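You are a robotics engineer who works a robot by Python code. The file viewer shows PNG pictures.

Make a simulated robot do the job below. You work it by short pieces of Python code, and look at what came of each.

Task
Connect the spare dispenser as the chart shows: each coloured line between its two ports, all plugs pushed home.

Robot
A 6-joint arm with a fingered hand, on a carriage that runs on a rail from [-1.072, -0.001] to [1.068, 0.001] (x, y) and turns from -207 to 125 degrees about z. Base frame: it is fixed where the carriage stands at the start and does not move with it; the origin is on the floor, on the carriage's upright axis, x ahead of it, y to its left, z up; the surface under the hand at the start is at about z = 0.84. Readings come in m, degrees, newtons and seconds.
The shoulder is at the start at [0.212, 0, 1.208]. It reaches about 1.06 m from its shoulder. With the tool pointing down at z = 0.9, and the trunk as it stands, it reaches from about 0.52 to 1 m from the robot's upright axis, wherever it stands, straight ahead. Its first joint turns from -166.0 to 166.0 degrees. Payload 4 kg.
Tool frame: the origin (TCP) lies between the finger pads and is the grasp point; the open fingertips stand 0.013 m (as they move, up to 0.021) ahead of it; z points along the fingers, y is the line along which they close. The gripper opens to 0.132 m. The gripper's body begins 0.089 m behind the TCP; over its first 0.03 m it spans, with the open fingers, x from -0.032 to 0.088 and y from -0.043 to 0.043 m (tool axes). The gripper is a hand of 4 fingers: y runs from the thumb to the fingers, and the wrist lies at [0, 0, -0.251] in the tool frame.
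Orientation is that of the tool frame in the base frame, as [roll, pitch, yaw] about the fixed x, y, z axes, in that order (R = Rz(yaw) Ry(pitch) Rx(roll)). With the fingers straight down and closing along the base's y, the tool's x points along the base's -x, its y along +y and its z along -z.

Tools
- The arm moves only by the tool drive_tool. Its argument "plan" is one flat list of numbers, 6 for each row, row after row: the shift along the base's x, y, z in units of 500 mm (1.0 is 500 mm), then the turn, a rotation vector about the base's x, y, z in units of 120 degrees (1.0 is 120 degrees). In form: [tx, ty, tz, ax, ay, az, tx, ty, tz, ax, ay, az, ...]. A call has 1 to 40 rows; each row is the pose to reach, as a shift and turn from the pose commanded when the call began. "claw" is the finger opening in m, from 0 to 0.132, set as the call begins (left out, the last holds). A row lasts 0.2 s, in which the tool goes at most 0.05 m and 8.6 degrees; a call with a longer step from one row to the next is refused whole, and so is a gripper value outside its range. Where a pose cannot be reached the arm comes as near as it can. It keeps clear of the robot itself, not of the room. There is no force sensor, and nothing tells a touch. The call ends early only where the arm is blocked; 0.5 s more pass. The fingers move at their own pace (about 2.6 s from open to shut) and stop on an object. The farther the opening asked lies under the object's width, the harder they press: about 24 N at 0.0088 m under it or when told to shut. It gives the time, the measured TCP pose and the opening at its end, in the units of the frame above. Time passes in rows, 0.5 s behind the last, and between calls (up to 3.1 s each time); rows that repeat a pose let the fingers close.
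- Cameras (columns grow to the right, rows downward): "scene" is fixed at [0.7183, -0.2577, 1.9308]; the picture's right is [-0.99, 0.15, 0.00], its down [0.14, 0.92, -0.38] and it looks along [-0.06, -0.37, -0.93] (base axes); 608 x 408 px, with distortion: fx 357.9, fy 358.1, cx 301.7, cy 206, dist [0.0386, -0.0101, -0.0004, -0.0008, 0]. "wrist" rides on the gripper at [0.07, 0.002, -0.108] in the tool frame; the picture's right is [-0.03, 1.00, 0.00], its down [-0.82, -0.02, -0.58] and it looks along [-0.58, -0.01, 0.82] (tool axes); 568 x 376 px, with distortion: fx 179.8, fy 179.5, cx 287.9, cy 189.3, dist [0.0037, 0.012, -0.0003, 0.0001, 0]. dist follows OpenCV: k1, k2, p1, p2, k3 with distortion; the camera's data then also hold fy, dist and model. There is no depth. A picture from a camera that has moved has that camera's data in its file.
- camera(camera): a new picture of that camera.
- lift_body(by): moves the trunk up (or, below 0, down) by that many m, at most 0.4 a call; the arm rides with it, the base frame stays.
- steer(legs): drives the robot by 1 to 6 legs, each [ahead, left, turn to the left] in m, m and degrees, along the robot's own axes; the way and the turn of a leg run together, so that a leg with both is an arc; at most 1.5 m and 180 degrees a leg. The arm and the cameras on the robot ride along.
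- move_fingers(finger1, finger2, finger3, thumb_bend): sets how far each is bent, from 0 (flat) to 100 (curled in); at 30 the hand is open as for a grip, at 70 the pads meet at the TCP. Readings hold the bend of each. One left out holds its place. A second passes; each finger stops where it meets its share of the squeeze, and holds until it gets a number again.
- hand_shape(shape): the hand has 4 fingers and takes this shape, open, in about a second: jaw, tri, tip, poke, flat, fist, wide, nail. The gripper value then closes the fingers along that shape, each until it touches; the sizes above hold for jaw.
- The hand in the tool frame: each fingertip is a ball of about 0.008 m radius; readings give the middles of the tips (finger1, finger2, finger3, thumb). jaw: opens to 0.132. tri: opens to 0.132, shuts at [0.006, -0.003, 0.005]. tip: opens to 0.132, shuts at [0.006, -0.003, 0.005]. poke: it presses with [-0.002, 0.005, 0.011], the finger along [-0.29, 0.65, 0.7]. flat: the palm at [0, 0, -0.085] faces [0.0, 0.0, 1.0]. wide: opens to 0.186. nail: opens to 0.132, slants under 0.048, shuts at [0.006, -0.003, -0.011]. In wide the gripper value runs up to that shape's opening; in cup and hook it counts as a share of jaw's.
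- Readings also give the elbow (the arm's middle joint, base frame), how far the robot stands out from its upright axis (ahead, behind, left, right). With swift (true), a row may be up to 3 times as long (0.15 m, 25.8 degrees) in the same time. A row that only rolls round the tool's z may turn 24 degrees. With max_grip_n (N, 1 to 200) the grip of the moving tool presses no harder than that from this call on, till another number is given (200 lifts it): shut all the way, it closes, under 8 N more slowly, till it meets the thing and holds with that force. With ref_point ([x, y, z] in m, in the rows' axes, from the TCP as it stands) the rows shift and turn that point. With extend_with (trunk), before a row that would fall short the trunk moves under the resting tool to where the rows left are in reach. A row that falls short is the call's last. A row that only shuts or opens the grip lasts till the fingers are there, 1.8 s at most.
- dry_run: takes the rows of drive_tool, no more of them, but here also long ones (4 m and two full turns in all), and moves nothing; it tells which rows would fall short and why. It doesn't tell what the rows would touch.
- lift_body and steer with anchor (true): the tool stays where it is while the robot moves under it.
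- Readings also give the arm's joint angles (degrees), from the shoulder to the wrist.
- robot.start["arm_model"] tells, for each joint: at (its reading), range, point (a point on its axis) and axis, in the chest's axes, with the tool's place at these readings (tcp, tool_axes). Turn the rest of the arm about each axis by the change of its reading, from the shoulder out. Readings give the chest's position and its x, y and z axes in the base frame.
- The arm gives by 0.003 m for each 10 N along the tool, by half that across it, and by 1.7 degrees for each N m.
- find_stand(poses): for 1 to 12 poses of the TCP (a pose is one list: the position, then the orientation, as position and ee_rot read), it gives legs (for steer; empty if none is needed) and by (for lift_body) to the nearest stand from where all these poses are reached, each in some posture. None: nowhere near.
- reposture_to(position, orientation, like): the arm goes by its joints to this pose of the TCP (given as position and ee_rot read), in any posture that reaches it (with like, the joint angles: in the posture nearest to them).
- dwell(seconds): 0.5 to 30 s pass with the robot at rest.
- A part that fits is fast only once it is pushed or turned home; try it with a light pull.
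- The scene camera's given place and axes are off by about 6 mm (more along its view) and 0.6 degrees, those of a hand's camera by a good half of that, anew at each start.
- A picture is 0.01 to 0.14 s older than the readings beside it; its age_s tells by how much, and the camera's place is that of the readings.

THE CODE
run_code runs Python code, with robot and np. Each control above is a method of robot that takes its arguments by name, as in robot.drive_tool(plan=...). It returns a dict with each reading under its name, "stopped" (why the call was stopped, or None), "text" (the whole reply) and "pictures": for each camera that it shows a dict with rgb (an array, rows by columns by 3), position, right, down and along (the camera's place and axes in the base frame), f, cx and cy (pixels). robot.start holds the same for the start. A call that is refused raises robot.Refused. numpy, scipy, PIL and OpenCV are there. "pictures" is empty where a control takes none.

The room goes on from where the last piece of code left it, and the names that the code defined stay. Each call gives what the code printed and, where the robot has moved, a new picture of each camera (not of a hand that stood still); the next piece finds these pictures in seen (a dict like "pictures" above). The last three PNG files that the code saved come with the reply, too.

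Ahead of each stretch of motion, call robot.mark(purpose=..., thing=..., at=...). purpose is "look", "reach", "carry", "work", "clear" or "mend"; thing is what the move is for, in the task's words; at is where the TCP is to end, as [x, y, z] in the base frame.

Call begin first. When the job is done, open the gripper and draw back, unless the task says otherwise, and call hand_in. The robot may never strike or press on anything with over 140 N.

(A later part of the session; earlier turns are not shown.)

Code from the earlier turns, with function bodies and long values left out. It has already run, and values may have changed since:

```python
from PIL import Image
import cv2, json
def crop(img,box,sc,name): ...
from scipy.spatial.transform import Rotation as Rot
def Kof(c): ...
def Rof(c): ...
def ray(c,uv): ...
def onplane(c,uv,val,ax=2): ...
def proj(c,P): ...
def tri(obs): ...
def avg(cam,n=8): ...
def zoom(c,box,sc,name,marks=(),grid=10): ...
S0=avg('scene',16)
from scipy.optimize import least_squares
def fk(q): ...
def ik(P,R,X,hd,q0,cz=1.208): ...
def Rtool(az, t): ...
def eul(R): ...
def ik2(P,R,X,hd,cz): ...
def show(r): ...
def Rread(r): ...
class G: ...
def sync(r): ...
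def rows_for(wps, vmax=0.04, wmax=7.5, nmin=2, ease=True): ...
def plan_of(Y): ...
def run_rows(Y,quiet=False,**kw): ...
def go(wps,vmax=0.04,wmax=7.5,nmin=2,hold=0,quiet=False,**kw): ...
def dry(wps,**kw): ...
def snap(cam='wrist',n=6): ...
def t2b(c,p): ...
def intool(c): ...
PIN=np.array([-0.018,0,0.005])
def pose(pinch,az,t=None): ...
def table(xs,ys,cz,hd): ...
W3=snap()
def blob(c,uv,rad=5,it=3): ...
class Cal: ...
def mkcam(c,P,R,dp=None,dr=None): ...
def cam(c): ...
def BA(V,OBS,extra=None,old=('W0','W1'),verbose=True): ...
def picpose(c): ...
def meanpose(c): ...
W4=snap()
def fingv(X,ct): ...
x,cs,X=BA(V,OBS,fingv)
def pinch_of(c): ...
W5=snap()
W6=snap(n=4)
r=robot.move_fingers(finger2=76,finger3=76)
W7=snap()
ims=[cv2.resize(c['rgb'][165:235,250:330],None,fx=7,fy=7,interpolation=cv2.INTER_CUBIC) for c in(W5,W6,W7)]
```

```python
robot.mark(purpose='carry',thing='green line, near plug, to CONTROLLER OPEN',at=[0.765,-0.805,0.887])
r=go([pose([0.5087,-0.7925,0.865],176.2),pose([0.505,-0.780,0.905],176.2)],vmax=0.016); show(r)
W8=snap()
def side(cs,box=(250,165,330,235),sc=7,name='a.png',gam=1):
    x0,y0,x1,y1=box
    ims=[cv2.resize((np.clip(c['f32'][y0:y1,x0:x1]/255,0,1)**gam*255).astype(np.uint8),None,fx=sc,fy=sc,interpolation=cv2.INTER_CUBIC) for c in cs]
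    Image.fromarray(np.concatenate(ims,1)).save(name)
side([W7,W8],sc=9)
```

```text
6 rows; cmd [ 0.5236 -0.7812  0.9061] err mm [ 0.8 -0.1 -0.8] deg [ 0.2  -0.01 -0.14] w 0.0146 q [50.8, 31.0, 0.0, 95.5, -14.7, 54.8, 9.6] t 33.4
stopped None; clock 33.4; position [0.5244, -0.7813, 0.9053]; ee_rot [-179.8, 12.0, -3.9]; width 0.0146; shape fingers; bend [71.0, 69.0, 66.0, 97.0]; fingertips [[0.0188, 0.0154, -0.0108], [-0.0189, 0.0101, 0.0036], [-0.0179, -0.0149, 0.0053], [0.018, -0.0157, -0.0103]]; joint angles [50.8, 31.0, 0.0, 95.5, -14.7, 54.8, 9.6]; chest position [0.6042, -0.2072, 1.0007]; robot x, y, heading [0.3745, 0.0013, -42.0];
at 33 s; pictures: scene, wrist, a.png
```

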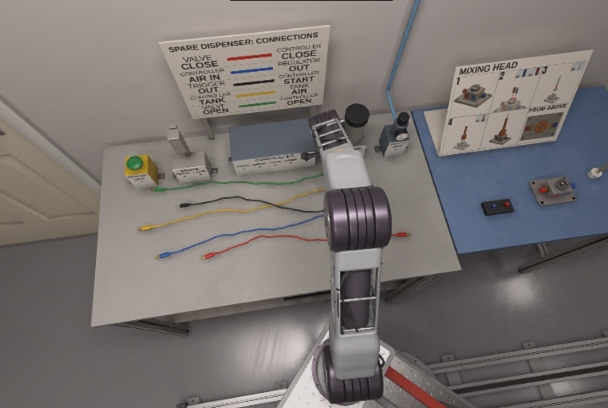

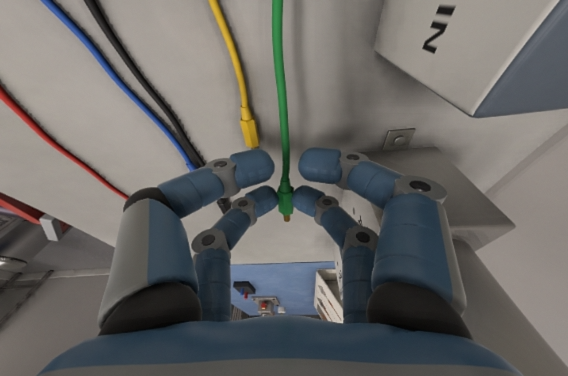

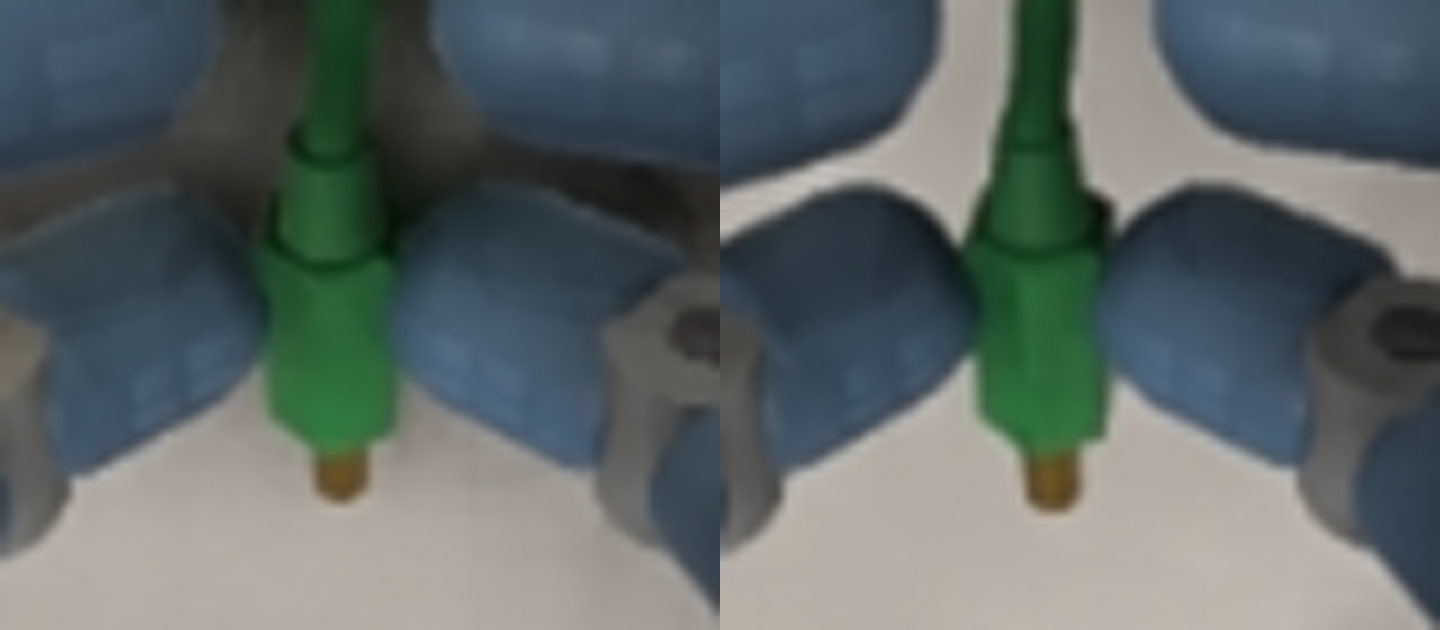

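```python
wp=[pose([0.50,-0.70,0.985],172,22),pose([0.46,-0.50,1.07],165,35)]
dry(wp)
r=go(wp,vmax=0.035); show(r)
W9=snap();S9=snap('scene')
side([W8,W9],sc=9)
zoom(S9,(110,140,340,280),6,'b.png')
```

```text
every row is in reach
fingertips at the last pose, as now bent (base frame): [[0.493, -0.525, 1.062], [0.457, -0.51, 1.071], [0.463, -0.486, 1.07], [0.5, -0.496, 1.063]]
11 rows; cmd [ 0.477  -0.5046  1.0638] err mm [-0.8 -0.6 -0.3] deg [ 0.03  0.1  -0.2 ] w 0.0146 q [45.9, -6.6, 0.0, 127.3, -34.8, 74.2, 31.4] t 36.0
stopped None; clock 36.0; position [0.4762, -0.5052, 1.0635]; ee_rot [180.0, 35.1, -15.2]; width 0.0146; shape fingers; bend [71.0, 69.0, 66.0, 97.0]; fingertips [[0.0188, 0.0154, -0.0108], [-0.0189, 0.0101, 0.0036], [-0.0179, -0.0149, 0.0053], [0.018, -0.0157, -0.0103]]; joint angles [45.9, -6.6, 0.0, 127.3, -34.8, 74.2, 31.4]; chest position [0.6042, -0.2071, 1.0007]; robot x, y, heading [0.3745, 0.0014, -42.0];
at 36 s; pictures: scene, wrist, a.png, b.png
```

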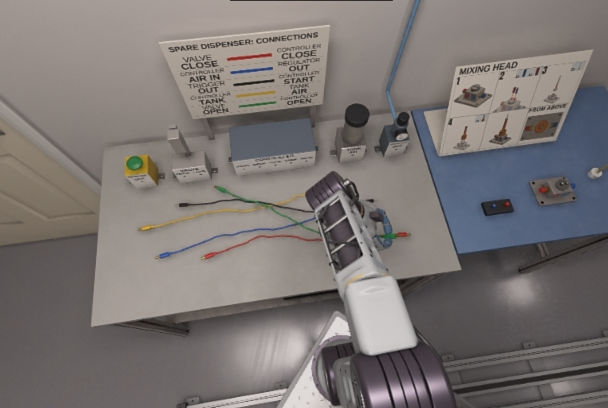

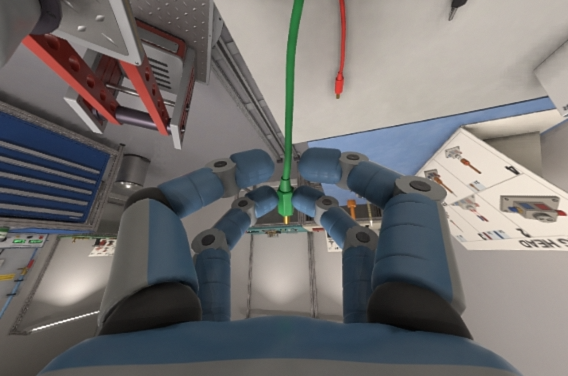

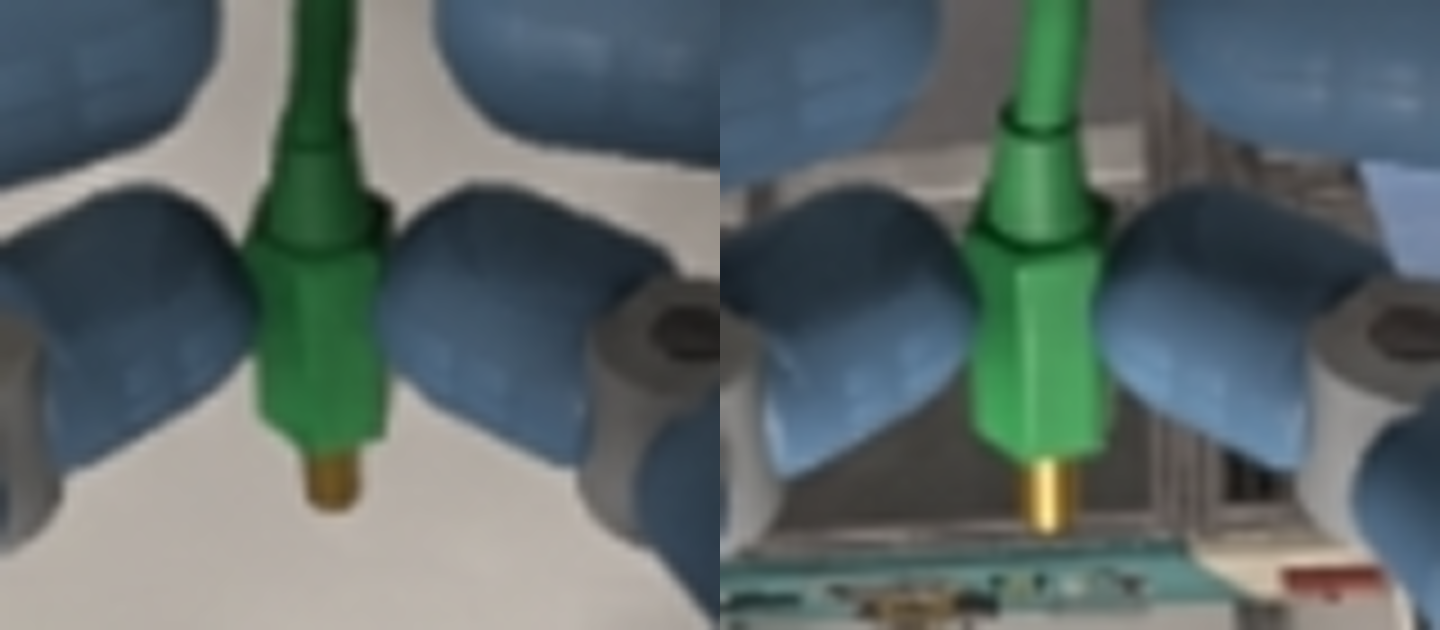

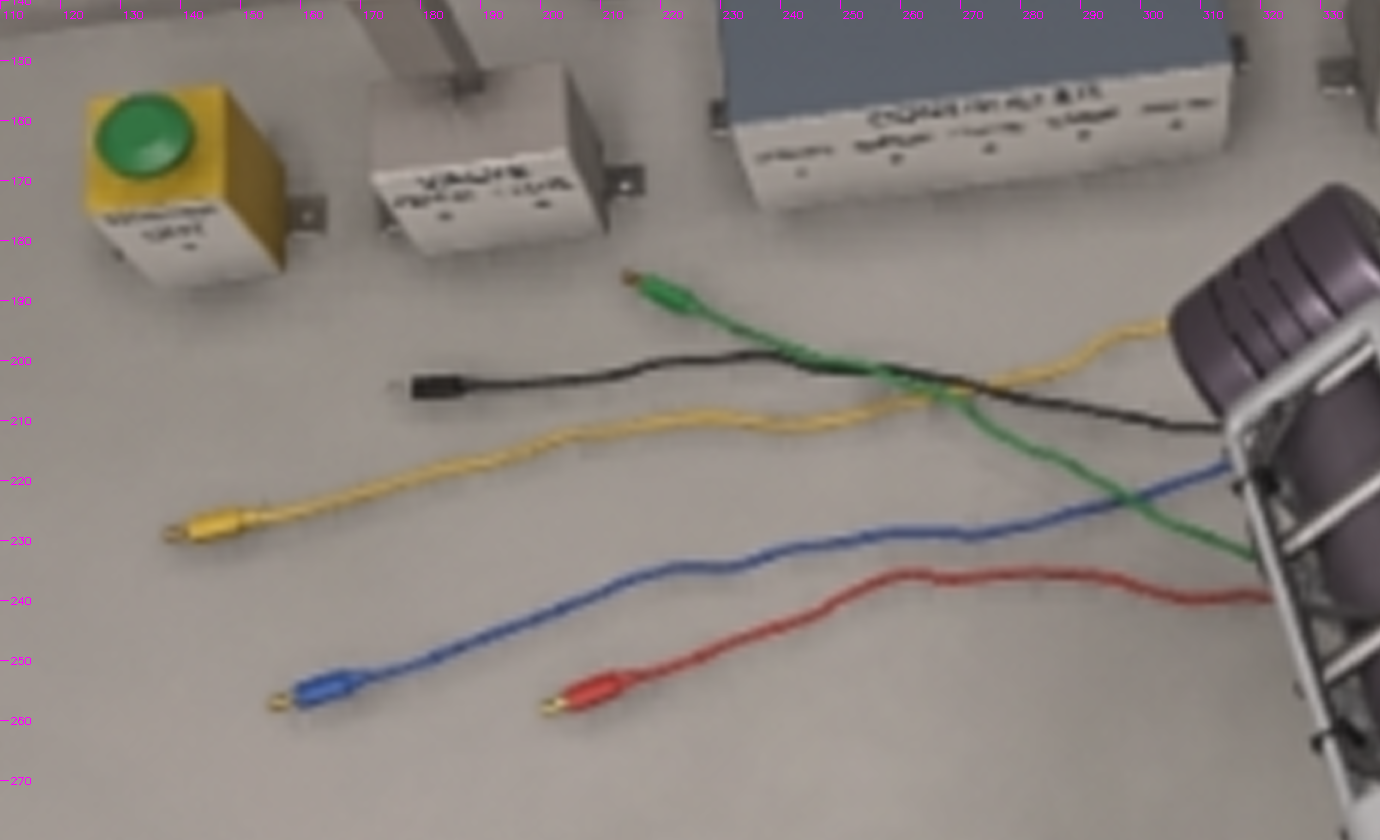

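```python
# scene camera correction from landmarks measured with the hand camera
SP=[((347.4,174.4),X['gtip']),((341.5,187.4),X['ytip']),((373.3,200.6),X['blkfront']),((361,203.2),X['bluetip']),((306,160.6),X['airin']),((314,165.3),X['ctlBR']),((315.4,150.2),X['ctlTR']),((332.2,152.5),X['tscrew'])]
for n,c,uv,s_uv in[('vclose',cs['W1'],(532.8,182.6),(200.4,173.8)),('ctlTL',cs['W1'],(482,210.5),(232,160.7)),('reg',cs['W0'],(113.4,132.7),(395.8,148.9)),('tank',cs['W2'],(256.1,187.6),(352,154.4))]:
    z=.9386 if n=='ctlTL' else .886
    p=onplane(c,uv,z); print(n,p,onplane(c,uv,-.843,1)); SP.append((s_uv,p))
def scam(e,c=None):
    d=dict(S0 if c is None else c); d['position']=S0['position']+e[:3]; d['right'],d['down'],d['along']=(Rot.from_rotvec(e[3:]).as_matrix()@Rof(S0)).T; return d
o=least_squares(lambda e:np.r_[e[:3]/.007,e[3:]/.01,np.concatenate([(proj(scam(e),p)-uv)/.5 for uv,p in SP])],np.zeros(6),x_scale=1e-3); SE=o.x; print(SE,o.fun[6:].reshape(-1,2).T*.5)
SC=scam(SE)
def splug(t,b,z=.848):
    T_=onplane(SC,t,z);B=onplane(SC,b,z);d=T_-B;az=np.degrees(np.arctan2(d[1],d[0]));u=d/np.linalg.norm(d); m=(T_+B)/2
    print('tip',T_,'len',np.linalg.norm(d).round(4),'az',az.round(1),'pinch',m-u*.0105); return m-u*.0105,az
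gL=splug((213.5,185.5),(225.3,190.5))
for n,uv in dict(trig=(141.5,181),vopen=(184.2,175.9),vclose=(200.4,173.8),start=(243.6,168.7),copen=(259.3,166.3),cclose=(275,164.5),ctank=(290.6,162.3),airin=(306,160.6),tank=(352,154.4),reg=(395.8,148.9)).items(): print(n,onplane(SC,uv,.886))
for uv in[(236.6,175.4),(211.2,178.8),(215,201.5),(235,199.2),(245,201.5),(258,201.7)]: print(uv,onplane(SC,uv,.842))
ct=mkcam(W3,np.zeros(3),np.eye(3))
for n,uv,xx in[('F dist',(343.5,202),-.009),('F mid',(375,239),-.007),('R dist',(352,156.5),.027),('R mid',(419,185.5),.029),('F dist closed',(329,203),-.009),('F mid closed',(366,238),-.007)]: print(n,onplane(ct,uv,xx,0))
```

```text
vclose [ 0.9606 -0.8435  0.886 ] [ 0.9599 -0.843   0.8863]
ctlTL [ 0.8506 -0.8463  0.9386] [ 0.8469 -0.843   0.9401]
reg [ 0.3047 -0.8424  0.886 ] [ 0.3048 -0.843   0.8854]
tank [ 0.4557 -0.8421  0.886 ] [ 0.4554 -0.843   0.8854]
[ 0.0015  0.0009  0.0011 -0.005   0.006   0.0063] [[-0.3656 -0.0538 -0.2082 -0.3353  0.2564  0.5043  0.3109  0.9152 -0.0947 -0.7569 -0.0118 -0.0867]
 [ 0.1139 -0.4716 -0.4609 -0.1583  0.0046  0.2593  0.534  -0.4698  0.0845  0.1658  0.0057  0.3663]]
tip [ 0.928  -0.8148  0.848 ] len 0.0446 az -32.7 pinch [ 0.9005 -0.7971  0.848 ]
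trig [ 1.1473 -0.8445  0.886 ]
vopen [ 1.0123 -0.8435  0.886 ]
vclose [ 0.9603 -0.8438  0.886 ]
start [ 0.8197 -0.8423  0.886 ]
copen [ 0.7677 -0.8438  0.886 ]
cclose [ 0.7156 -0.843   0.886 ]
ctank [ 0.6633 -0.8437  0.886 ]
airin [ 0.6116 -0.8426  0.886 ]
tank [ 0.4551 -0.8434  0.886 ]
reg [ 0.3046 -0.8424  0.886 ]
(236.6, 175.4) [ 0.8497 -0.8447  0.842 ]
(211.2, 178.8) [ 0.9354 -0.8442  0.842 ]
(215, 201.5) [ 0.9277 -0.7586  0.842 ]
(235, 199.2) [ 0.8621 -0.7573  0.842 ]
(245, 201.5) [ 0.8302 -0.7442  0.842 ]
(258, 201.7) [ 0.7878 -0.7372  0.842 ]
F dist [-0.009   0.038  -0.0124]
F mid [-0.007   0.0458 -0.0449]
R dist [ 0.027   0.0355 -0.0177]
R mid [ 0.029   0.0518 -0.0484]
F dist closed [-0.009   0.0282 -0.0132]
F mid closed [-0.007   0.0414 -0.0442]
at 36 s; pictures: none, as the robot has not moved
```

```python
from scipy.ndimage import gaussian_filter, binary_dilation
AIR=dict(pl=.014,pr=.003,ch=.0008,bl=.026,br=.006/np.cos(np.pi/6),n=6,rl=.010,r0=.005,r1=.0036,cr=.0028)
def plugR(yaw,pitch,roll=0):
    # plug axes in a frame whose x is forward, z up; x of the plug points to the pin tip
    return Rot.from_euler('ZYX',[yaw,-pitch,roll],degrees=True).as_matrix()
RH=Rtool(0,12).T   # "level" frame (x forward, z up at the pick-up lean) -> tool frame
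def faces(D):
    F=[];ring=lambda x,r,n,ph=0:np.array([[x,r*np.sin(2*np.pi*(k+ph)/n),r*np.cos(2*np.pi*(k+ph)/n)] for k in range(n)])
    def tube(a,b,lab,grp=1):
        n=len(a)
        for k in range(n):
            j=(k+1)%n; F.append((np.array([a[k],a[j],b[j],b[k]]),lab+k//grp,'s'))
    p,b=D['pl'],D['pl']+D['bl']
    tube(ring(0,D['pr']-D['ch'],16),ring(-D['ch'],D['pr'],16),0)
    tube(ring(-D['ch'],D['pr'],16),ring(-p,D['pr'],16),0)
    tube(ring(-p,D['br'],D['n']),ring(-b,D['br'],D['n']),16); F.append((ring(-b,D['br'],D['n']),40,'c'))
    tube(ring(-b,D['r0'],16),ring(-b-D['rl'],D['r1'],16),41,2); F.append((ring(-b-D['rl'],D['r1'],16),50,'c'))
    tube(ring(-b-D['rl'],D['cr'],16),ring(-b-D['rl']-.006,D['cr'],16),51,2)
    return F
def fproj(c,P):
    Q=(P-c['position'])@c['Rm']; x=Q[:,0]/Q[:,2];y=Q[:,1]/Q[:,2];r2=x*x+y*y;k1,k2,p1,p2,_=c['dist'];g=1+k1*r2+k2*r2*r2
    return np.c_[(x*g+2*p1*x*y+p2*(r2+2*x*x))*c['f']+c['cx'],(y*g+p1*(r2+2*y*y)+2*p2*x*y)*c['fy']+c['cy']]
def render(c,tip,R,roll,F,box,ss):
    x0,y0,x1,y1=box; L=np.zeros(((y1-y0)*ss,(x1-x0)*ss),np.uint8); cl=(c['position']-tip)@R
    Rr=Rot.from_euler('x',roll,degrees=True).as_matrix()
    for P,lab,kind in F:
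        if 16<=lab<=40: P=P@Rr.T
        if kind=='s':
            m=P.mean(0); n=np.cross(P[1]-P[0],P[3]-P[0]); n*=np.sign(n[1:]@m[1:])
            if n@(cl-m)<=0: continue
        uv=fproj(c,P@R.T+tip); cv2.fillConvexPoly(L,np.round((((uv-[x0,y0])+.5)*ss-.5)*16).astype(np.int32),lab+1,cv2.LINE_8,4)
    return L
def fitplug(img,c,frame,p0,prior,D=AIR,fing=None,name='fit.png',ss=10,sig=.62,draw=True):
    # p = tip (3, in c's frame), yaw, pitch, roll (deg, in 'frame'); prior(p)-> residuals
    c=dict(c);c['Rm']=Rof(c);F=faces(D);p=np.array(p0,float)
    Rp=lambda p:frame@plugR(p[3],p[4])
    ends=fproj(c,np.array([p[:3],p[:3]-Rp(p)[:,0]*.056])); lo=np.floor(ends.min(0)-16).astype(int);hi=np.ceil(ends.max(0)+16).astype(int)
    box=(lo[0],lo[1],hi[0],hi[1]);I=img[lo[1]:hi[1],lo[0]:hi[0]];h,w=I.shape[:2];ys,xs=np.mgrid[lo[1]:hi[1],lo[0]:hi[0]]
    def masks(p,labs=None):
        L=render(c,p[:3],Rp(p),p[5],F,box,ss)
        if labs is None: labs=[l for l in np.unique(L) if l>0]
        return np.stack([gaussian_filter(cv2.resize((L==l).astype(np.float32),(w,h),interpolation=cv2.INTER_AREA),sig) for l in labs]+[gaussian_filter(cv2.resize((L>0).astype(np.float32),(w,h),interpolation=cv2.INTER_AREA),sig)],-1),labs
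    st=np.array([.00015,.00015,.00015,.5,.5,3])
    for it in range(9):
        M,labs=masks(p);A=M[...,-1];sil=A>.5
        out=~binary_dilation(sil,iterations=3 if it<3 else 2)
        den=gaussian_filter(out*1.,1.2)+1e-3*gaussian_filter(out*1.,4)+1e-12
        BG=np.stack([(gaussian_filter(I[...,k]*out,1.2)+1e-3*gaussian_filter(I[...,k]*out,4))/den for k in range(3)],-1)
        Wt=binary_dilation(sil,iterations=2)*1.
        e=fproj(c,np.array([p[:3],p[:3]-Rp(p)[:,0]*(D['pl']+D['bl']+D['rl']+.0015)]));u=(e[1]-e[0])/np.linalg.norm(e[1]-e[0])
        Wt*=((xs-e[1,0])*u[0]+(ys-e[1,1])*u[1])<0
        if fing is not None:
            for f_ in fing: Wt*=np.hypot(xs-f_[0],ys-f_[1])>f_[2]
        k=Wt>0
        def res(M,col=None):
            Y=I[k]-(1-M[...,-1][k])[:,None]*BG[k];B=M[...,:-1][k]
            mu=Y.sum(0)/B.sum()
            col=mu+np.linalg.solve(B.T@B+.03*np.eye(B.shape[1]),B.T@(Y-B.sum(1)[:,None]*mu)); return (Y-B@col).ravel(),col
        r0,col=res(M);sd=max(r0.std(),2)*3.5
        J=[];JP=[]
        for j in range(6):
            d=np.zeros(6);d[j]=st[j];J.append((res(masks(p+d,labs)[0])[0]-res(masks(p-d,labs)[0])[0])/2/sd);JP.append((prior(p+d)-prior(p-d))/2)
        wr=1/np.sqrt(1+(r0/(2*r0.std()))**2)
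        J=np.r_[np.array(J).T*wr[:,None],np.array(JP).T];rr=np.r_[r0/sd*wr,prior(p)]
        dp=-np.linalg.solve(J.T@J+1e-3*np.eye(6),J.T@rr);dp=np.clip(dp*1.2,-6,6);p=p+dp*st
    if draw:
        L=render(c,p[:3],Rp(p),p[5],F,box,12);Z=cv2.resize(np.clip((I/255)**.75*255,0,255).astype(np.uint8),None,fx=12,fy=12,interpolation=cv2.INTER_CUBIC)
        g=np.digitize(L,[1,17,41,42,51,52]);g=np.where((L>16)&(L<41)&(D['n']<9),L,g);ed=(np.diff(g,axis=0,append=0)!=0)|(np.diff(g,axis=1,append=0)!=0)
        Z2=Z.copy();Z2[ed]=(255,0,255);Image.fromarray(np.concatenate([Z,Z2],1)).save(name)
    return p,r0.std(),np.sqrt(np.diag(np.linalg.inv(J.T@J)))*st
import time;t0=time.time()
def tcam(c): return mkcam(c,np.zeros(3),np.eye(3))
def ontable(c,tip,az,D=AIR,name='fit.png',zs=.0003,fing=None,z=.848,roll=0):
    pr=lambda p:np.array([(p[2]-z)/zs,p[4]/1.,(p[5]-roll)/30])
    return fitplug(c['f32'],cam(c),np.eye(3),[*tip,az,0,roll],pr,D,name=name,fing=fing)
print(ontable(W5,[.478,-.792,.848],176,name='a.png'),time.time()-t0)
print(ontable(W4,[.478,-.790,.848],176,name='b.png',fing=[(316,166,20)]))
```

```text
(array([  0.4787,  -0.7924,   0.8479, 175.8545,  -0.894 ,   3.9772]), np.float64(6.267603071745274), array([0.0003, 0.0001, 0.0002, 0.1636, 0.2941, 0.7954])) 2.426558494567871
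(array([  0.4782,  -0.79  ,   0.8478, 175.0105,  -0.3997,   3.4101]), np.float64(5.912493760697583), array([0.0003, 0.0001, 0.0002, 0.1697, 0.3507, 1.1401]))
at 36 s; pictures: a.png, b.png
```

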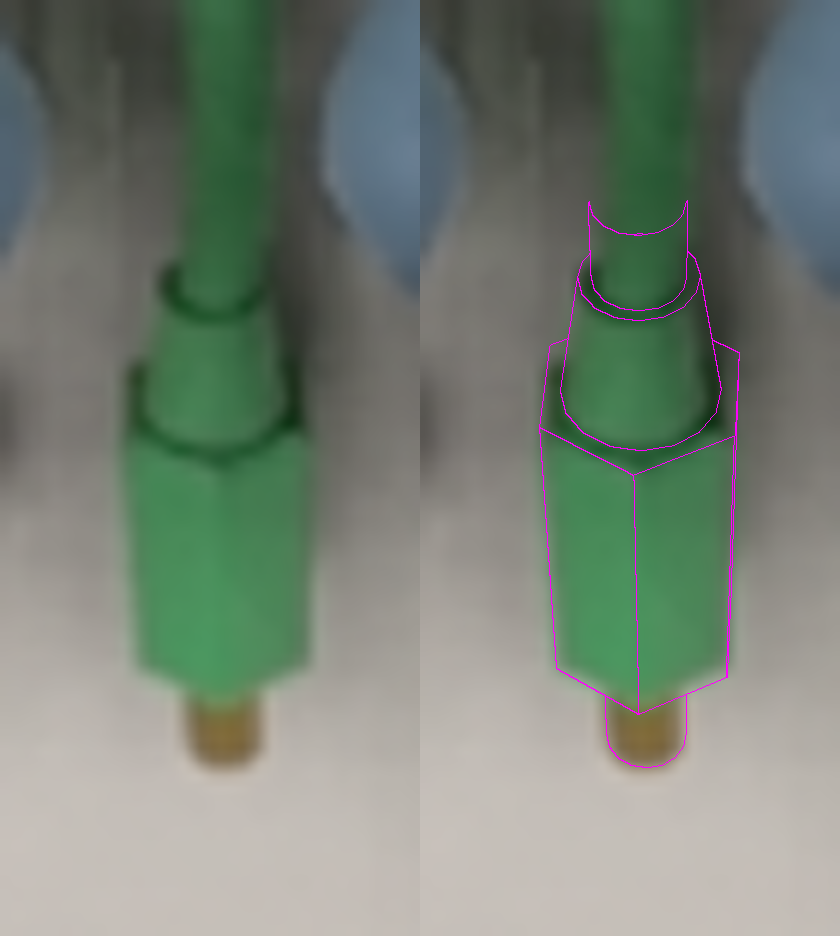

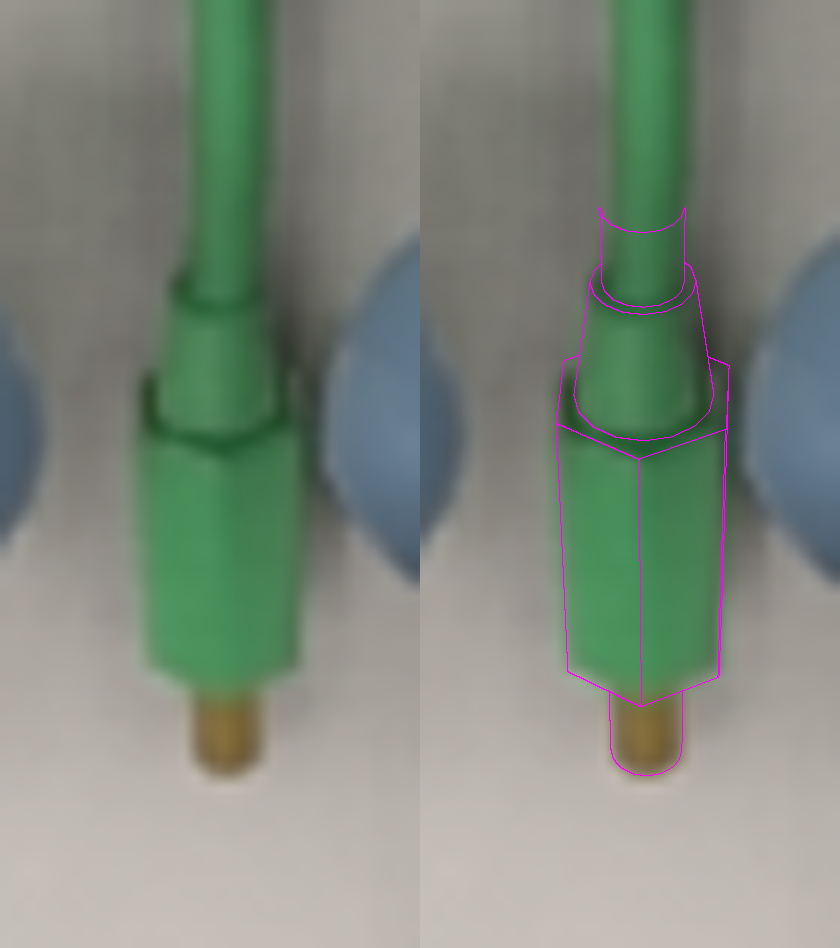

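```python
for ch in[{},dict(br=.0066),dict(br=.0066,pr=.0028),dict(br=.0066,bl=.025),dict(br=.0066,pl=.013),dict(br=.0066,pl=.015),dict(br=.0063)]:
    D={**AIR,**ch}; a=ontable(W5,[.4787,-.7924,.848],176,D);b=ontable(W4,[.4782,-.790,.848],175,D,fing=[(316,166,20)]); print(ch,round(a[1],2),round(b[1],2),a[0][[0,4]],b[0][[0,4]])
```

```text
{} 6.28 5.94 [ 0.4781 -0.57  ] [ 0.4783 -0.498 ]
{'br': 0.0066} 5.86 5.83 [ 0.4788 -0.8831] [ 0.4787 -0.8493]
{'br': 0.0066, 'pr': 0.0028} 6.07 5.92 [ 0.4787 -0.6237] [ 0.4783 -0.3366]
{'br': 0.0066, 'bl': 0.025} 5.54 5.72 [0.4789 0.2055] [0.4788 0.4545]
{'br': 0.0066, 'pl': 0.013} 6.4 6.31 [0.4786 0.2838] [0.4787 0.5532]
{'br': 0.0066, 'pl': 0.015} 5.57 5.54 [ 0.4788 -1.9414] [ 0.4786 -2.0573]
{'br': 0.0063} 6.26 6.58 [ 0.4789 -0.981 ] [ 0.4786 -0.6469]
at 36 s; pictures: fit.png
```

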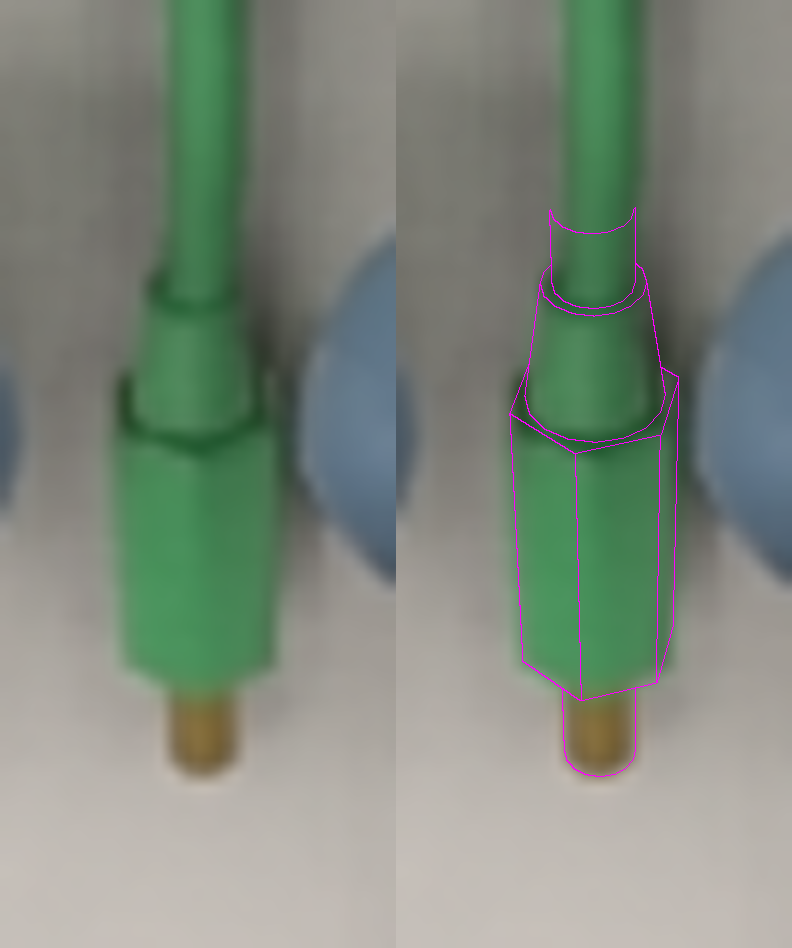

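```python
AIR.update(br=.0068,bl=.025,pl=.0142)
def fingmask(c):
    ct=tcam(c);t=c['tips'];out=[]
    for i in(1,2):
        u=proj(ct,t[i]); out.append((u[0]+np.sign(t[i][1])*2.5,u[1],14.5))
    return out
def Rpl(p): return RH@plugR(p[3],p[4])
def inhand(c,ref=None,D=AIR,name='a.png',p0=None,draw=True):
    # ref: plug-frame coordinates of the pinch point, from the picture at the grasp
    pin=c['tips'][1:3].mean(0)*[0,1,0]+PIN
    if ref is None:
        P,R=meanpose(c); zc=(R.T@[0,0,1])
        pr=lambda p:np.array([((p[:3]-Rpl(p)[:,0]*.031-pin)@zc+.0018)/.0004,p[4]/4,p[5]/30])
    else:
        pr=lambda p:np.r_[((pin-p[:3])@Rpl(p)-ref)/np.array([.0007,.002,.0006]),p[5]/40]
    if p0 is None: p0=[*(pin+RH@[.031,0,-.0018]),0,0,0]
    p,e,sd=fitplug(c['f32'],tcam(c),RH,p0,pr,D,fingmask(c),name,draw=draw)
    rf=(pin-p[:3])@Rpl(p); print('tip mm (level frame, from PIN)',((p[:3]-PIN)@RH*1e3).round(1),'yaw/pitch/roll',p[3:].round(1),'pinch in plug',(rf*1e3).round(1),'rms',round(e,1),'px',proj(tcam(c),p[:3]).round(2))
    return p,rf
p7,ref=inhand(W7,name='a.png')
p8,_=inhand(W8,ref,p0=p7+[0,0,0,3,4,-10],name='b.png')
p9,_=inhand(W9,ref,p0=p8+[0,0,-.002,0,4,0],name='c.png')
```

```text
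tip mm (level frame, from PIN) [31.3 -0.8 -1.6] yaw/pitch/roll [-0.8  0.3  9.8] pinch in plug [-31.3  -0.5   1.7] rms 5.2 px [287.31 217.88]
tip mm (level frame, from PIN) [32.2 -1.3 -1. ] yaw/pitch/roll [ 0.8  2.5 17. ] pinch in plug [-32.2  -0.6   2.4] rms 11.4 px [286.83 218.98]
tip mm (level frame, from PIN) [31.7 -1.5  2.2] yaw/pitch/roll [-0.   8.5 19.2] pinch in plug [-31.7  -0.9   2.5] rms 12.3 px [286.55 221.65]
at 36 s; pictures: a.png, b.png, c.png
```

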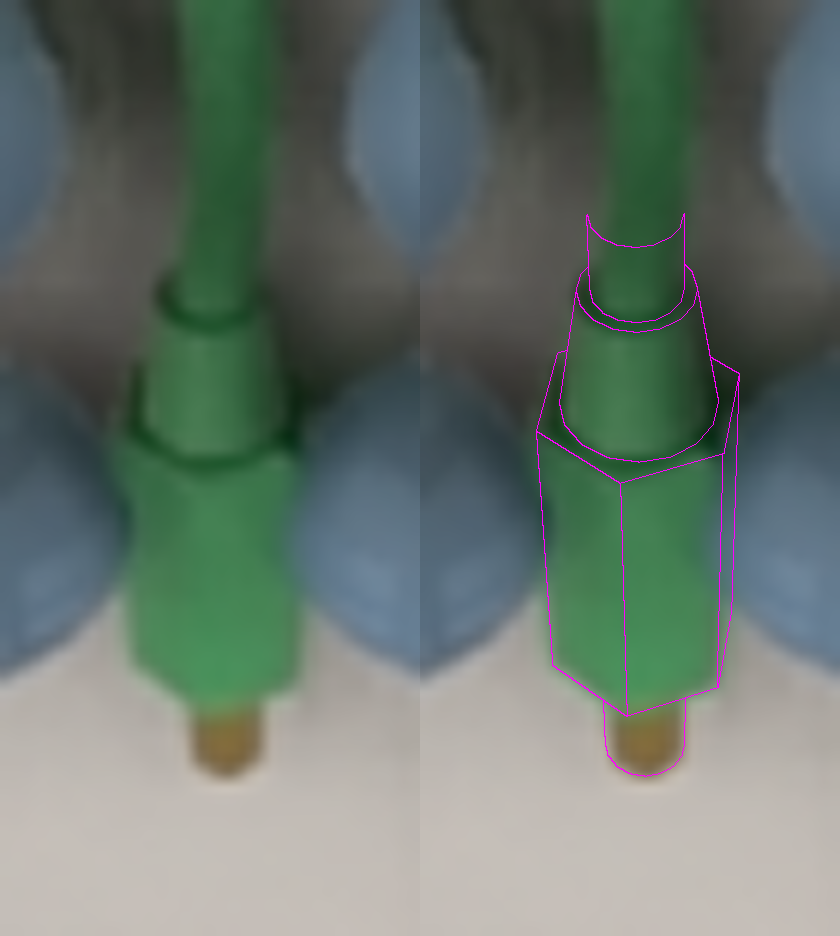

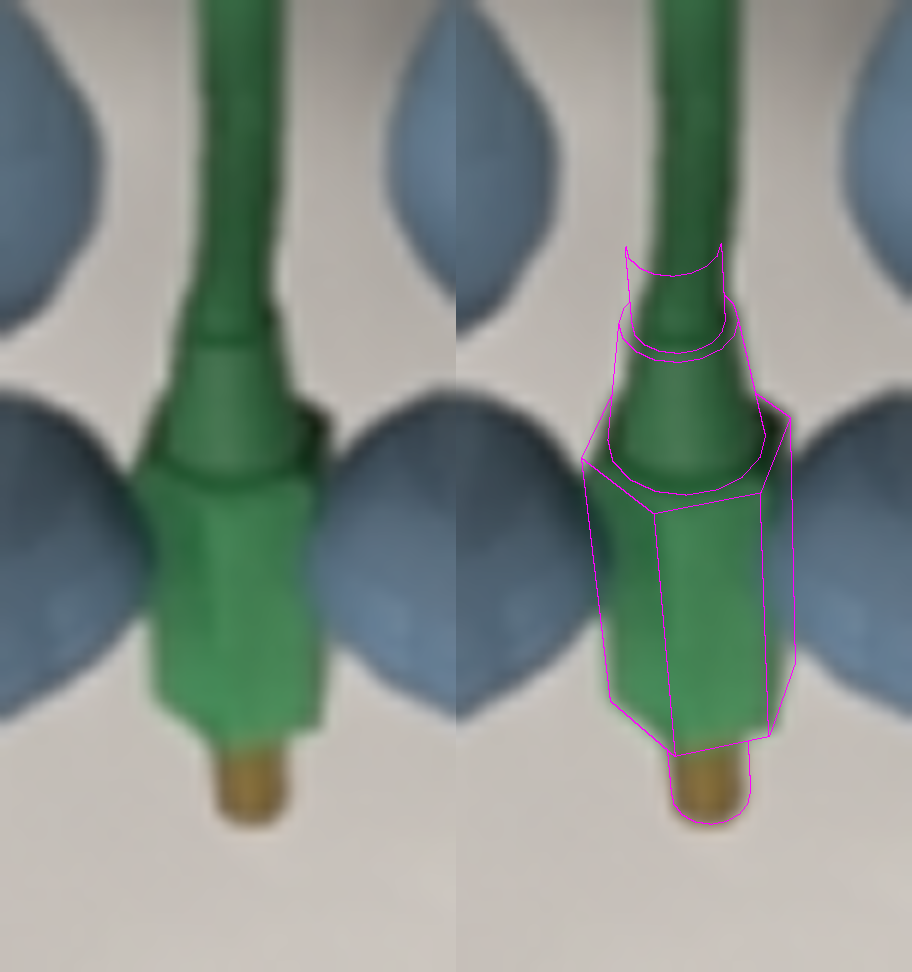

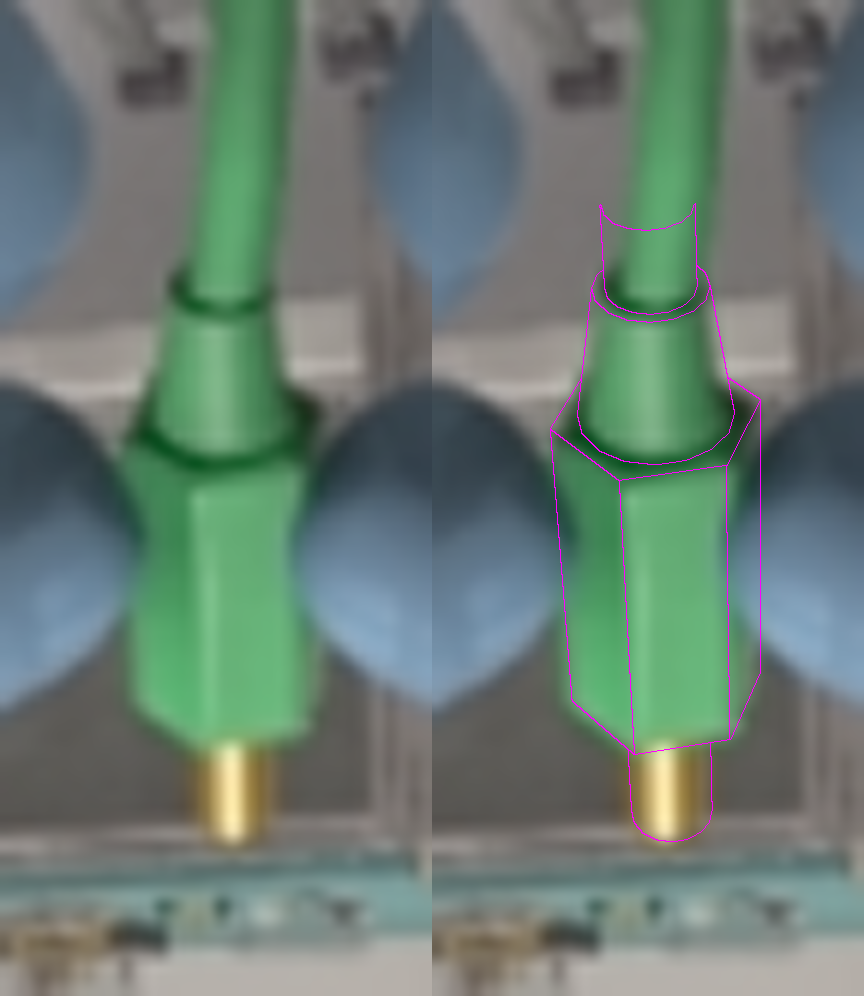

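```python
import inspect
PORT=dict(trig=1.1473,vopen=1.0123,vclose=.9603,start=.8197,copen=.7677,cclose=.7156,ctank=.6635,airin=.6112,tank=.4555,reg=.3047)
FY=-.843;PZ=.886
def tippose(tip,p,dpitch=0,dyaw=0):
    # tool pose that puts the pin tip at 'tip', the plug pointing along -y
    R=plugR(-90+dyaw,dpitch)@Rpl(p).T
    return np.array(tip,float)-R@p[:3],R
robot.mark(purpose='carry',thing='green line, near plug, to CONTROLLER OPEN',at=[0.768,-0.795,0.89])
wp=[pose([0.60,-0.66,1.0],212,20),pose([0.735,-0.75,0.92],258,7),tippose([PORT['copen'],FY+.024,PZ+.001],p9,2)]
dry(wp)
r=go(wp,vmax=0.035); show(r)
A1=snap()
zoom(A1,(190,170,400,300),6,'b.png',marks=proj(cam(A1),[[PORT[k],FY,PZ] for k in PORT]))
```

```text
every row is in reach
fingertips at the last pose, as now bent (base frame): [[0.783, -0.75, 0.901], [0.778, -0.788, 0.889], [0.753, -0.788, 0.888], [0.753, -0.75, 0.901]]
17 rows; cmd [ 0.7692 -0.7689  0.8916] err mm [-0.2 -0.4 -0.3] deg [ 0.13  0.2  -0.15] w 0.0146 q [30.7, 30.0, 0.0, 99.2, -2.5, 45.8, -70.9] t 40.2
stopped None; clock 40.2; position [0.769, -0.7693, 0.8913]; ee_rot [-179.8, 5.4, 89.9]; width 0.0146; shape fingers; bend [71.0, 69.0, 66.0, 97.0]; fingertips [[0.0188, 0.0154, -0.0108], [-0.0189, 0.0101, 0.0036], [-0.0179, -0.0149, 0.0053], [0.018, -0.0157, -0.0103]]; joint angles [30.7, 30.0, 0.0, 99.2, -2.5, 45.8, -70.9]; chest position [0.6042, -0.2071, 1.0007]; robot x, y, heading [0.3745, 0.0014, -42.0];
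at 40 s; pictures: scene, wrist, b.png
```

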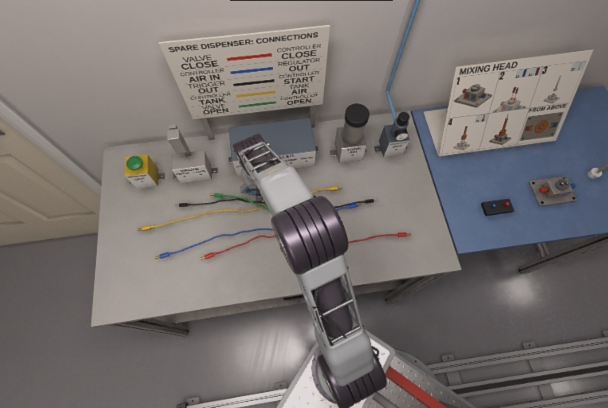

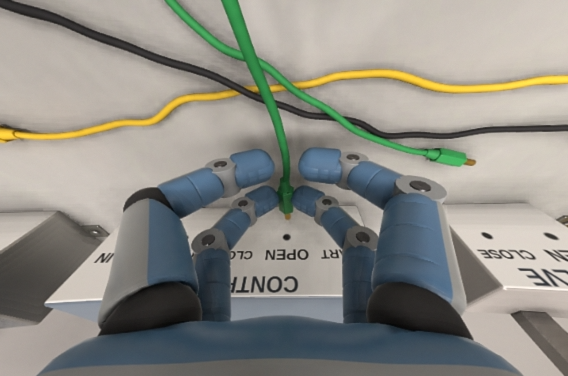

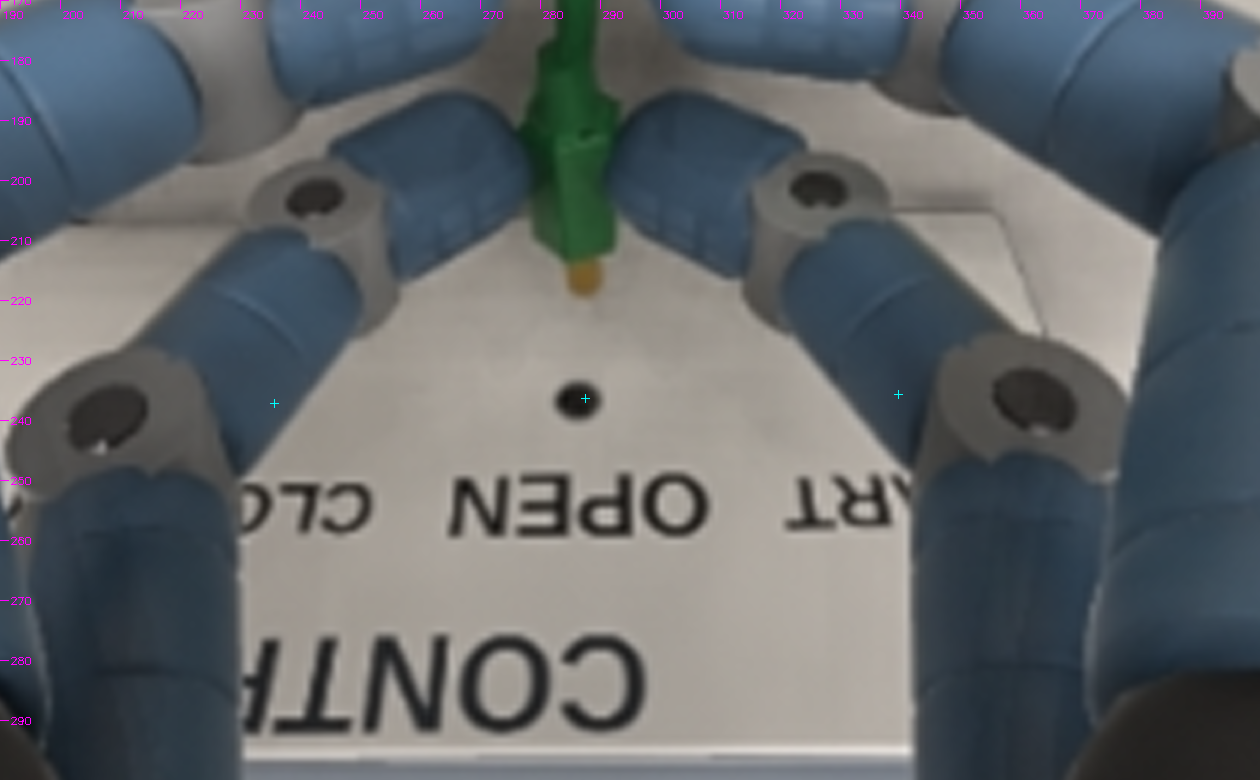

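```python
src=inspect.getsource(fitplug) if False else None
def fitplug(img,c,frame,p0,prior,D=AIR,fing=None,name='fit.png',ss=10,sig=.62,draw=True):
    c=dict(c);c['Rm']=Rof(c);F=faces(D);p=np.array(p0,float)
    Rp=lambda p:frame@plugR(p[3],p[4])
    ends=fproj(c,np.array([p[:3],p[:3]-Rp(p)[:,0]*.052])); lo=np.floor(ends.min(0)-13).astype(int);hi=np.ceil(ends.max(0)+13).astype(int)
    box=(lo[0],lo[1],hi[0],hi[1]);I=img[lo[1]:hi[1],lo[0]:hi[0]];h,w=I.shape[:2];ys,xs=np.mgrid[lo[1]:hi[1],lo[0]:hi[0]]
    ok=np.ones((h,w),bool)
    for f_ in (fing or []): ok&=np.hypot(xs-f_[0],ys-f_[1])>f_[2]
    def masks(p,labs=None):
        L=render(c,p[:3],Rp(p),p[5],F,box,ss)
        if labs is None: labs=[l for l in np.unique(L) if l>0]
        g=lambda m:gaussian_filter(cv2.resize(m.astype(np.float32),(w,h),interpolation=cv2.INTER_AREA),sig)
        return np.stack([g(L==l) for l in labs]+[g(L>0)],-1),labs
    st=np.array([.00015,.00015,.00015,.5,.5,3])
    for it in range(10):
        M,labs=masks(p);A=M[...,-1];sil=A>.5
        e=fproj(c,np.array([p[:3],p[:3]-Rp(p)[:,0]*(D['pl']+D['bl']+D['rl']+.0015)]));u=(e[1]-e[0])/np.linalg.norm(e[1]-e[0])
        front=((xs-e[1,0])*u[0]+(ys-e[1,1])*u[1])<0
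        out=~binary_dilation(sil,iterations=3 if it<3 else 2)&ok&front
        den=gaussian_filter(out*1.,1.2)+1e-3*gaussian_filter(out*1.,4)+1e-12
        BG=np.stack([(gaussian_filter(I[...,k]*out,1.2)+1e-3*gaussian_filter(I[...,k]*out,4))/den for k in range(3)],-1)
        k=binary_dilation(sil,iterations=2)&front&ok
        def res(M):
            Y=I[k]-(1-M[...,-1][k])[:,None]*BG[k];B=M[...,:-1][k];mu=Y.sum(0)/B.sum()
            col=mu+np.linalg.solve(B.T@B+.03*np.eye(B.shape[1]),B.T@(Y-B.sum(1)[:,None]*mu)); return (Y-B@col).ravel()
        r0=res(M);sd=max(r0.std(),2)*5
        J=[];JP=[]
        for j in range(6):
            d=np.zeros(6);d[j]=st[j];J.append((res(masks(p+d,labs)[0])-res(masks(p-d,labs)[0]))/2/sd);JP.append((prior(p+d)-prior(p-d))/2)
        wr=1/np.sqrt(1+(r0/(2*r0.std()))**2)
        J=np.r_[np.array(J).T*wr[:,None],np.array(JP).T];rr=np.r_[r0/sd*wr,prior(p)]
        dp=-np.linalg.solve(J.T@J+1e-3*np.eye(6),J.T@rr);dp=np.clip(dp*1.2,-6,6);p=p+dp*st
    if draw:
        z=9;L=render(c,p[:3],Rp(p),p[5],F,box,z);Z=cv2.resize(np.clip((I/255)**.7*255,0,255).astype(np.uint8),None,fx=z,fy=z,interpolation=cv2.INTER_CUBIC)
        g=np.digitize(L,[1,17,41,42,51,52]);g=np.where((L>16)&(L<41)&(D['n']<9),L,g);ed=(np.diff(g,axis=0,append=0)!=0)|(np.diff(g,axis=1,append=0)!=0)
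        Z2=Z.copy();Z2[ed]=(255,0,255);Image.fromarray(np.concatenate([Z,Z2],1)).save(name)
    return p,r0.std(),np.sqrt(np.diag(np.linalg.inv(J.T@J)))*st
def fingmask(c):
    ct=tcam(c);t=c['tips'];out=[]
    for i in(1,2):
        u=proj(ct,t[i]); out.append((u[0]+np.sign(t[i][1])*3.5,u[1]+.5,15.5))
    return out+[(259,167,18),(316,165,20)]
p7,ref=inhand(W7,draw=False)
p8,_=inhand(W8,ref,p0=p8,draw=False)
p9,_=inhand(W9,ref,p0=p9,draw=False)
pa,_=inhand(A1,ref,p0=p8,name='a.png')
c=cam(A1);h=blob(A1,(286.3,236.7),6);print(h,onplane(c,h,FY,1),onplane(c,h,PZ))
g=A1['f32'].mean(2)
print(g[290:301,284:290].mean(1).round(0)); print(g[200:211,343:352].mean(1).round(0)); print(g[202:213,205:215].mean(1).round(0))
for uv in[(287,295.5),(347,205)]: print(onplane(c,uv,FY,1))
for uv in[(486,235),(546,236)]:
    h2=blob(A1,uv,7); print(h2,onplane(c,h2,FY,1))
```

```text
tip mm (level frame, from PIN) [31.6 -0.8 -1.7] yaw/pitch/roll [-0.7  0.4  8.7] pinch in plug [-31.6  -0.5   1.9] rms 5.3 px [287.32 217.9 ]
tip mm (level frame, from PIN) [32.  -1.3 -1.1] yaw/pitch/roll [ 0.4  1.4 15.1] pinch in plug [-32.   -0.8   1.9] rms 10.0 px [286.8  218.74]
tip mm (level frame, from PIN) [31.4 -1.6  2.4] yaw/pitch/roll [-0.3  8.4 19.5] pinch in plug [-31.4  -1.    2.3] rms 12.7 px [286.51 221.61]
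tip mm (level frame, from PIN) [31.3 -0.6 -2.9] yaw/pitch/roll [ 1.4 -0.9 16.3] pinch in plug [-31.4  -1.    2.4] rms 6.5 px [287.53 216.6 ]
[286.2534 236.7713] [ 0.7665 -0.843   0.8864] [ 0.7665 -0.8436  0.886 ]
[ 66.  91. 140. 159. 170. 196. 157. 146. 120. 124. 130.]
[140. 132. 120. 112. 110. 102. 140. 145. 145. 148. 143.]
[ 88.  95.  99. 104. 102.  98. 115. 129. 136. 139. 143.]
[ 0.7675 -0.843   0.9395]
[ 0.8371 -0.843   0.8443]
[486.6155 235.2653] [ 0.9581 -0.843   0.8869]
[550.2395 235.6761] [ 1.0103 -0.843   0.8867]
at 40 s; pictures: a.png
```

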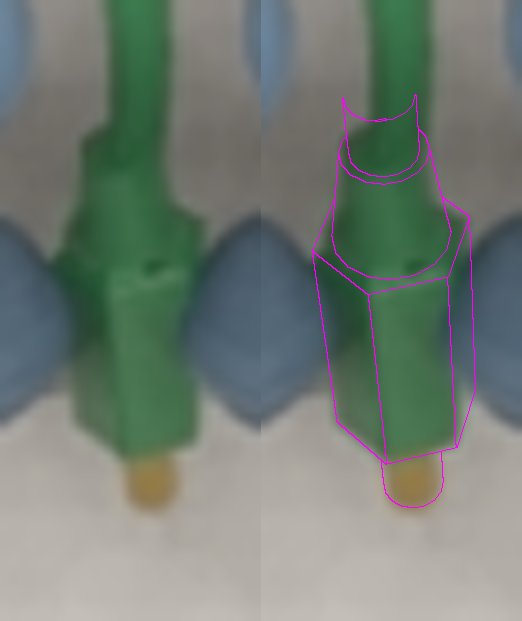

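```python
def measure(c,p,ref,port,D=AIR,name='a.png',hrad=6,draw=True,huv=None):
    p,_=inhand(c,ref,D,p0=p,name=name,draw=draw); cc=cam(c)
    h=blob(c,proj(cc,[PORT[port],FY,PZ]),hrad) if huv is None else huv
    H=onplane(cc,h,FY,1); tip=cc['tP']+cc['tR']@p[:3]; ax=cc['tR']@Rpl(p)[:,0]
    print('hole px',np.round(h,2),H,'tip-hole mm',((tip-H)*1e3).round(1),'world yaw,pitch',round(np.degrees(np.arctan2(ax[0],-ax[1])),1),round(np.degrees(np.arcsin(ax[2])),1),'tip(cmd)-tip',((G.P+G.R@p[:3]-tip)*1e3).round(1))
    return p,tip-H,ax
def tipmove(p,d,ax=None,gain=1,**kw):
    # shift the pin tip by d; if ax is given also turn the plug onto -y about the tip
    R=G.R
    if ax is not None:
        v=np.cross(ax,[0,-1,0]); R=Rot.from_rotvec(v*gain).as_matrix()@G.R
    return (G.P+G.R@p[:3]+np.array(d)-R@p[:3],R)
pa,e,ax=measure(A1,pa,ref,'copen',draw=False)
r=go([tipmove(pa,np.array([0,.007,0])-e,ax)],vmax=.012,wmax=4)
A2=snap(); pb,e,ax=measure(A2,pa,ref,'copen',hrad=4.5)
zoom(A2,(262,195,312,245),16,'b.png')
```

```text
tip mm (level frame, from PIN) [31.4 -0.6 -2.9] yaw/pitch/roll [ 1.4 -0.6 16.3] pinch in plug [-31.5  -1.    2.6] rms 6.5 px [287.54 216.71]
hole px [286.25 236.77] [ 0.7665 -0.843   0.8864] tip-hole mm [ 2.  25.3 -4.5] world yaw,pitch 1.2 -7.1 tip(cmd)-tip [ 0.1 -0.5  0. ]
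4 rows; cmd [ 0.7682 -0.7864  0.8899] err mm [-0.1 -0.8  1.5] deg [-0.14  0.27 -0.01] w 0.0146 q [30.4, 28.9, 0.0, 102.2, -7.0, 37.1, -66.2] t 41.4
tip mm (level frame, from PIN) [31.2 -0.6 -5. ] yaw/pitch/roll [ 1.8 -5.6 13.9] pinch in plug [-31.6  -0.9   1.9] rms 6.3 px [287.58 214.67]
Traceback (most recent call last):
  File "code33", line 16, in <module>
    A2=snap(); pb,e,ax=measure(A2,pa,ref,'copen',hrad=4.5)
                       ~~~~~~~^^^^^^^^^^^^^^^^^^^^^^^^^^^^
  File "code33", line 4, in measure
    h=blob(c,proj(cc,[PORT[port],FY,PZ]),hrad) if huv is None else huv
      ~~~~^^^^^^^^^^^^^^^^^^^^^^^^^^^^^^^^^^^^
  File "code16", line 6, in blob
    x0,y0=int(round(u)),int(round(v)); ys,xs=np.mgrid[y0-rad-2:y0+rad+3,x0-rad-2:x0+rad+3]; p=g[ys,xs]
                                                                                              ~^^^^^^^
IndexError: arrays used as indices must be of integer (or boolean) type
at 41 s; pictures: scene, wrist, a.png
```

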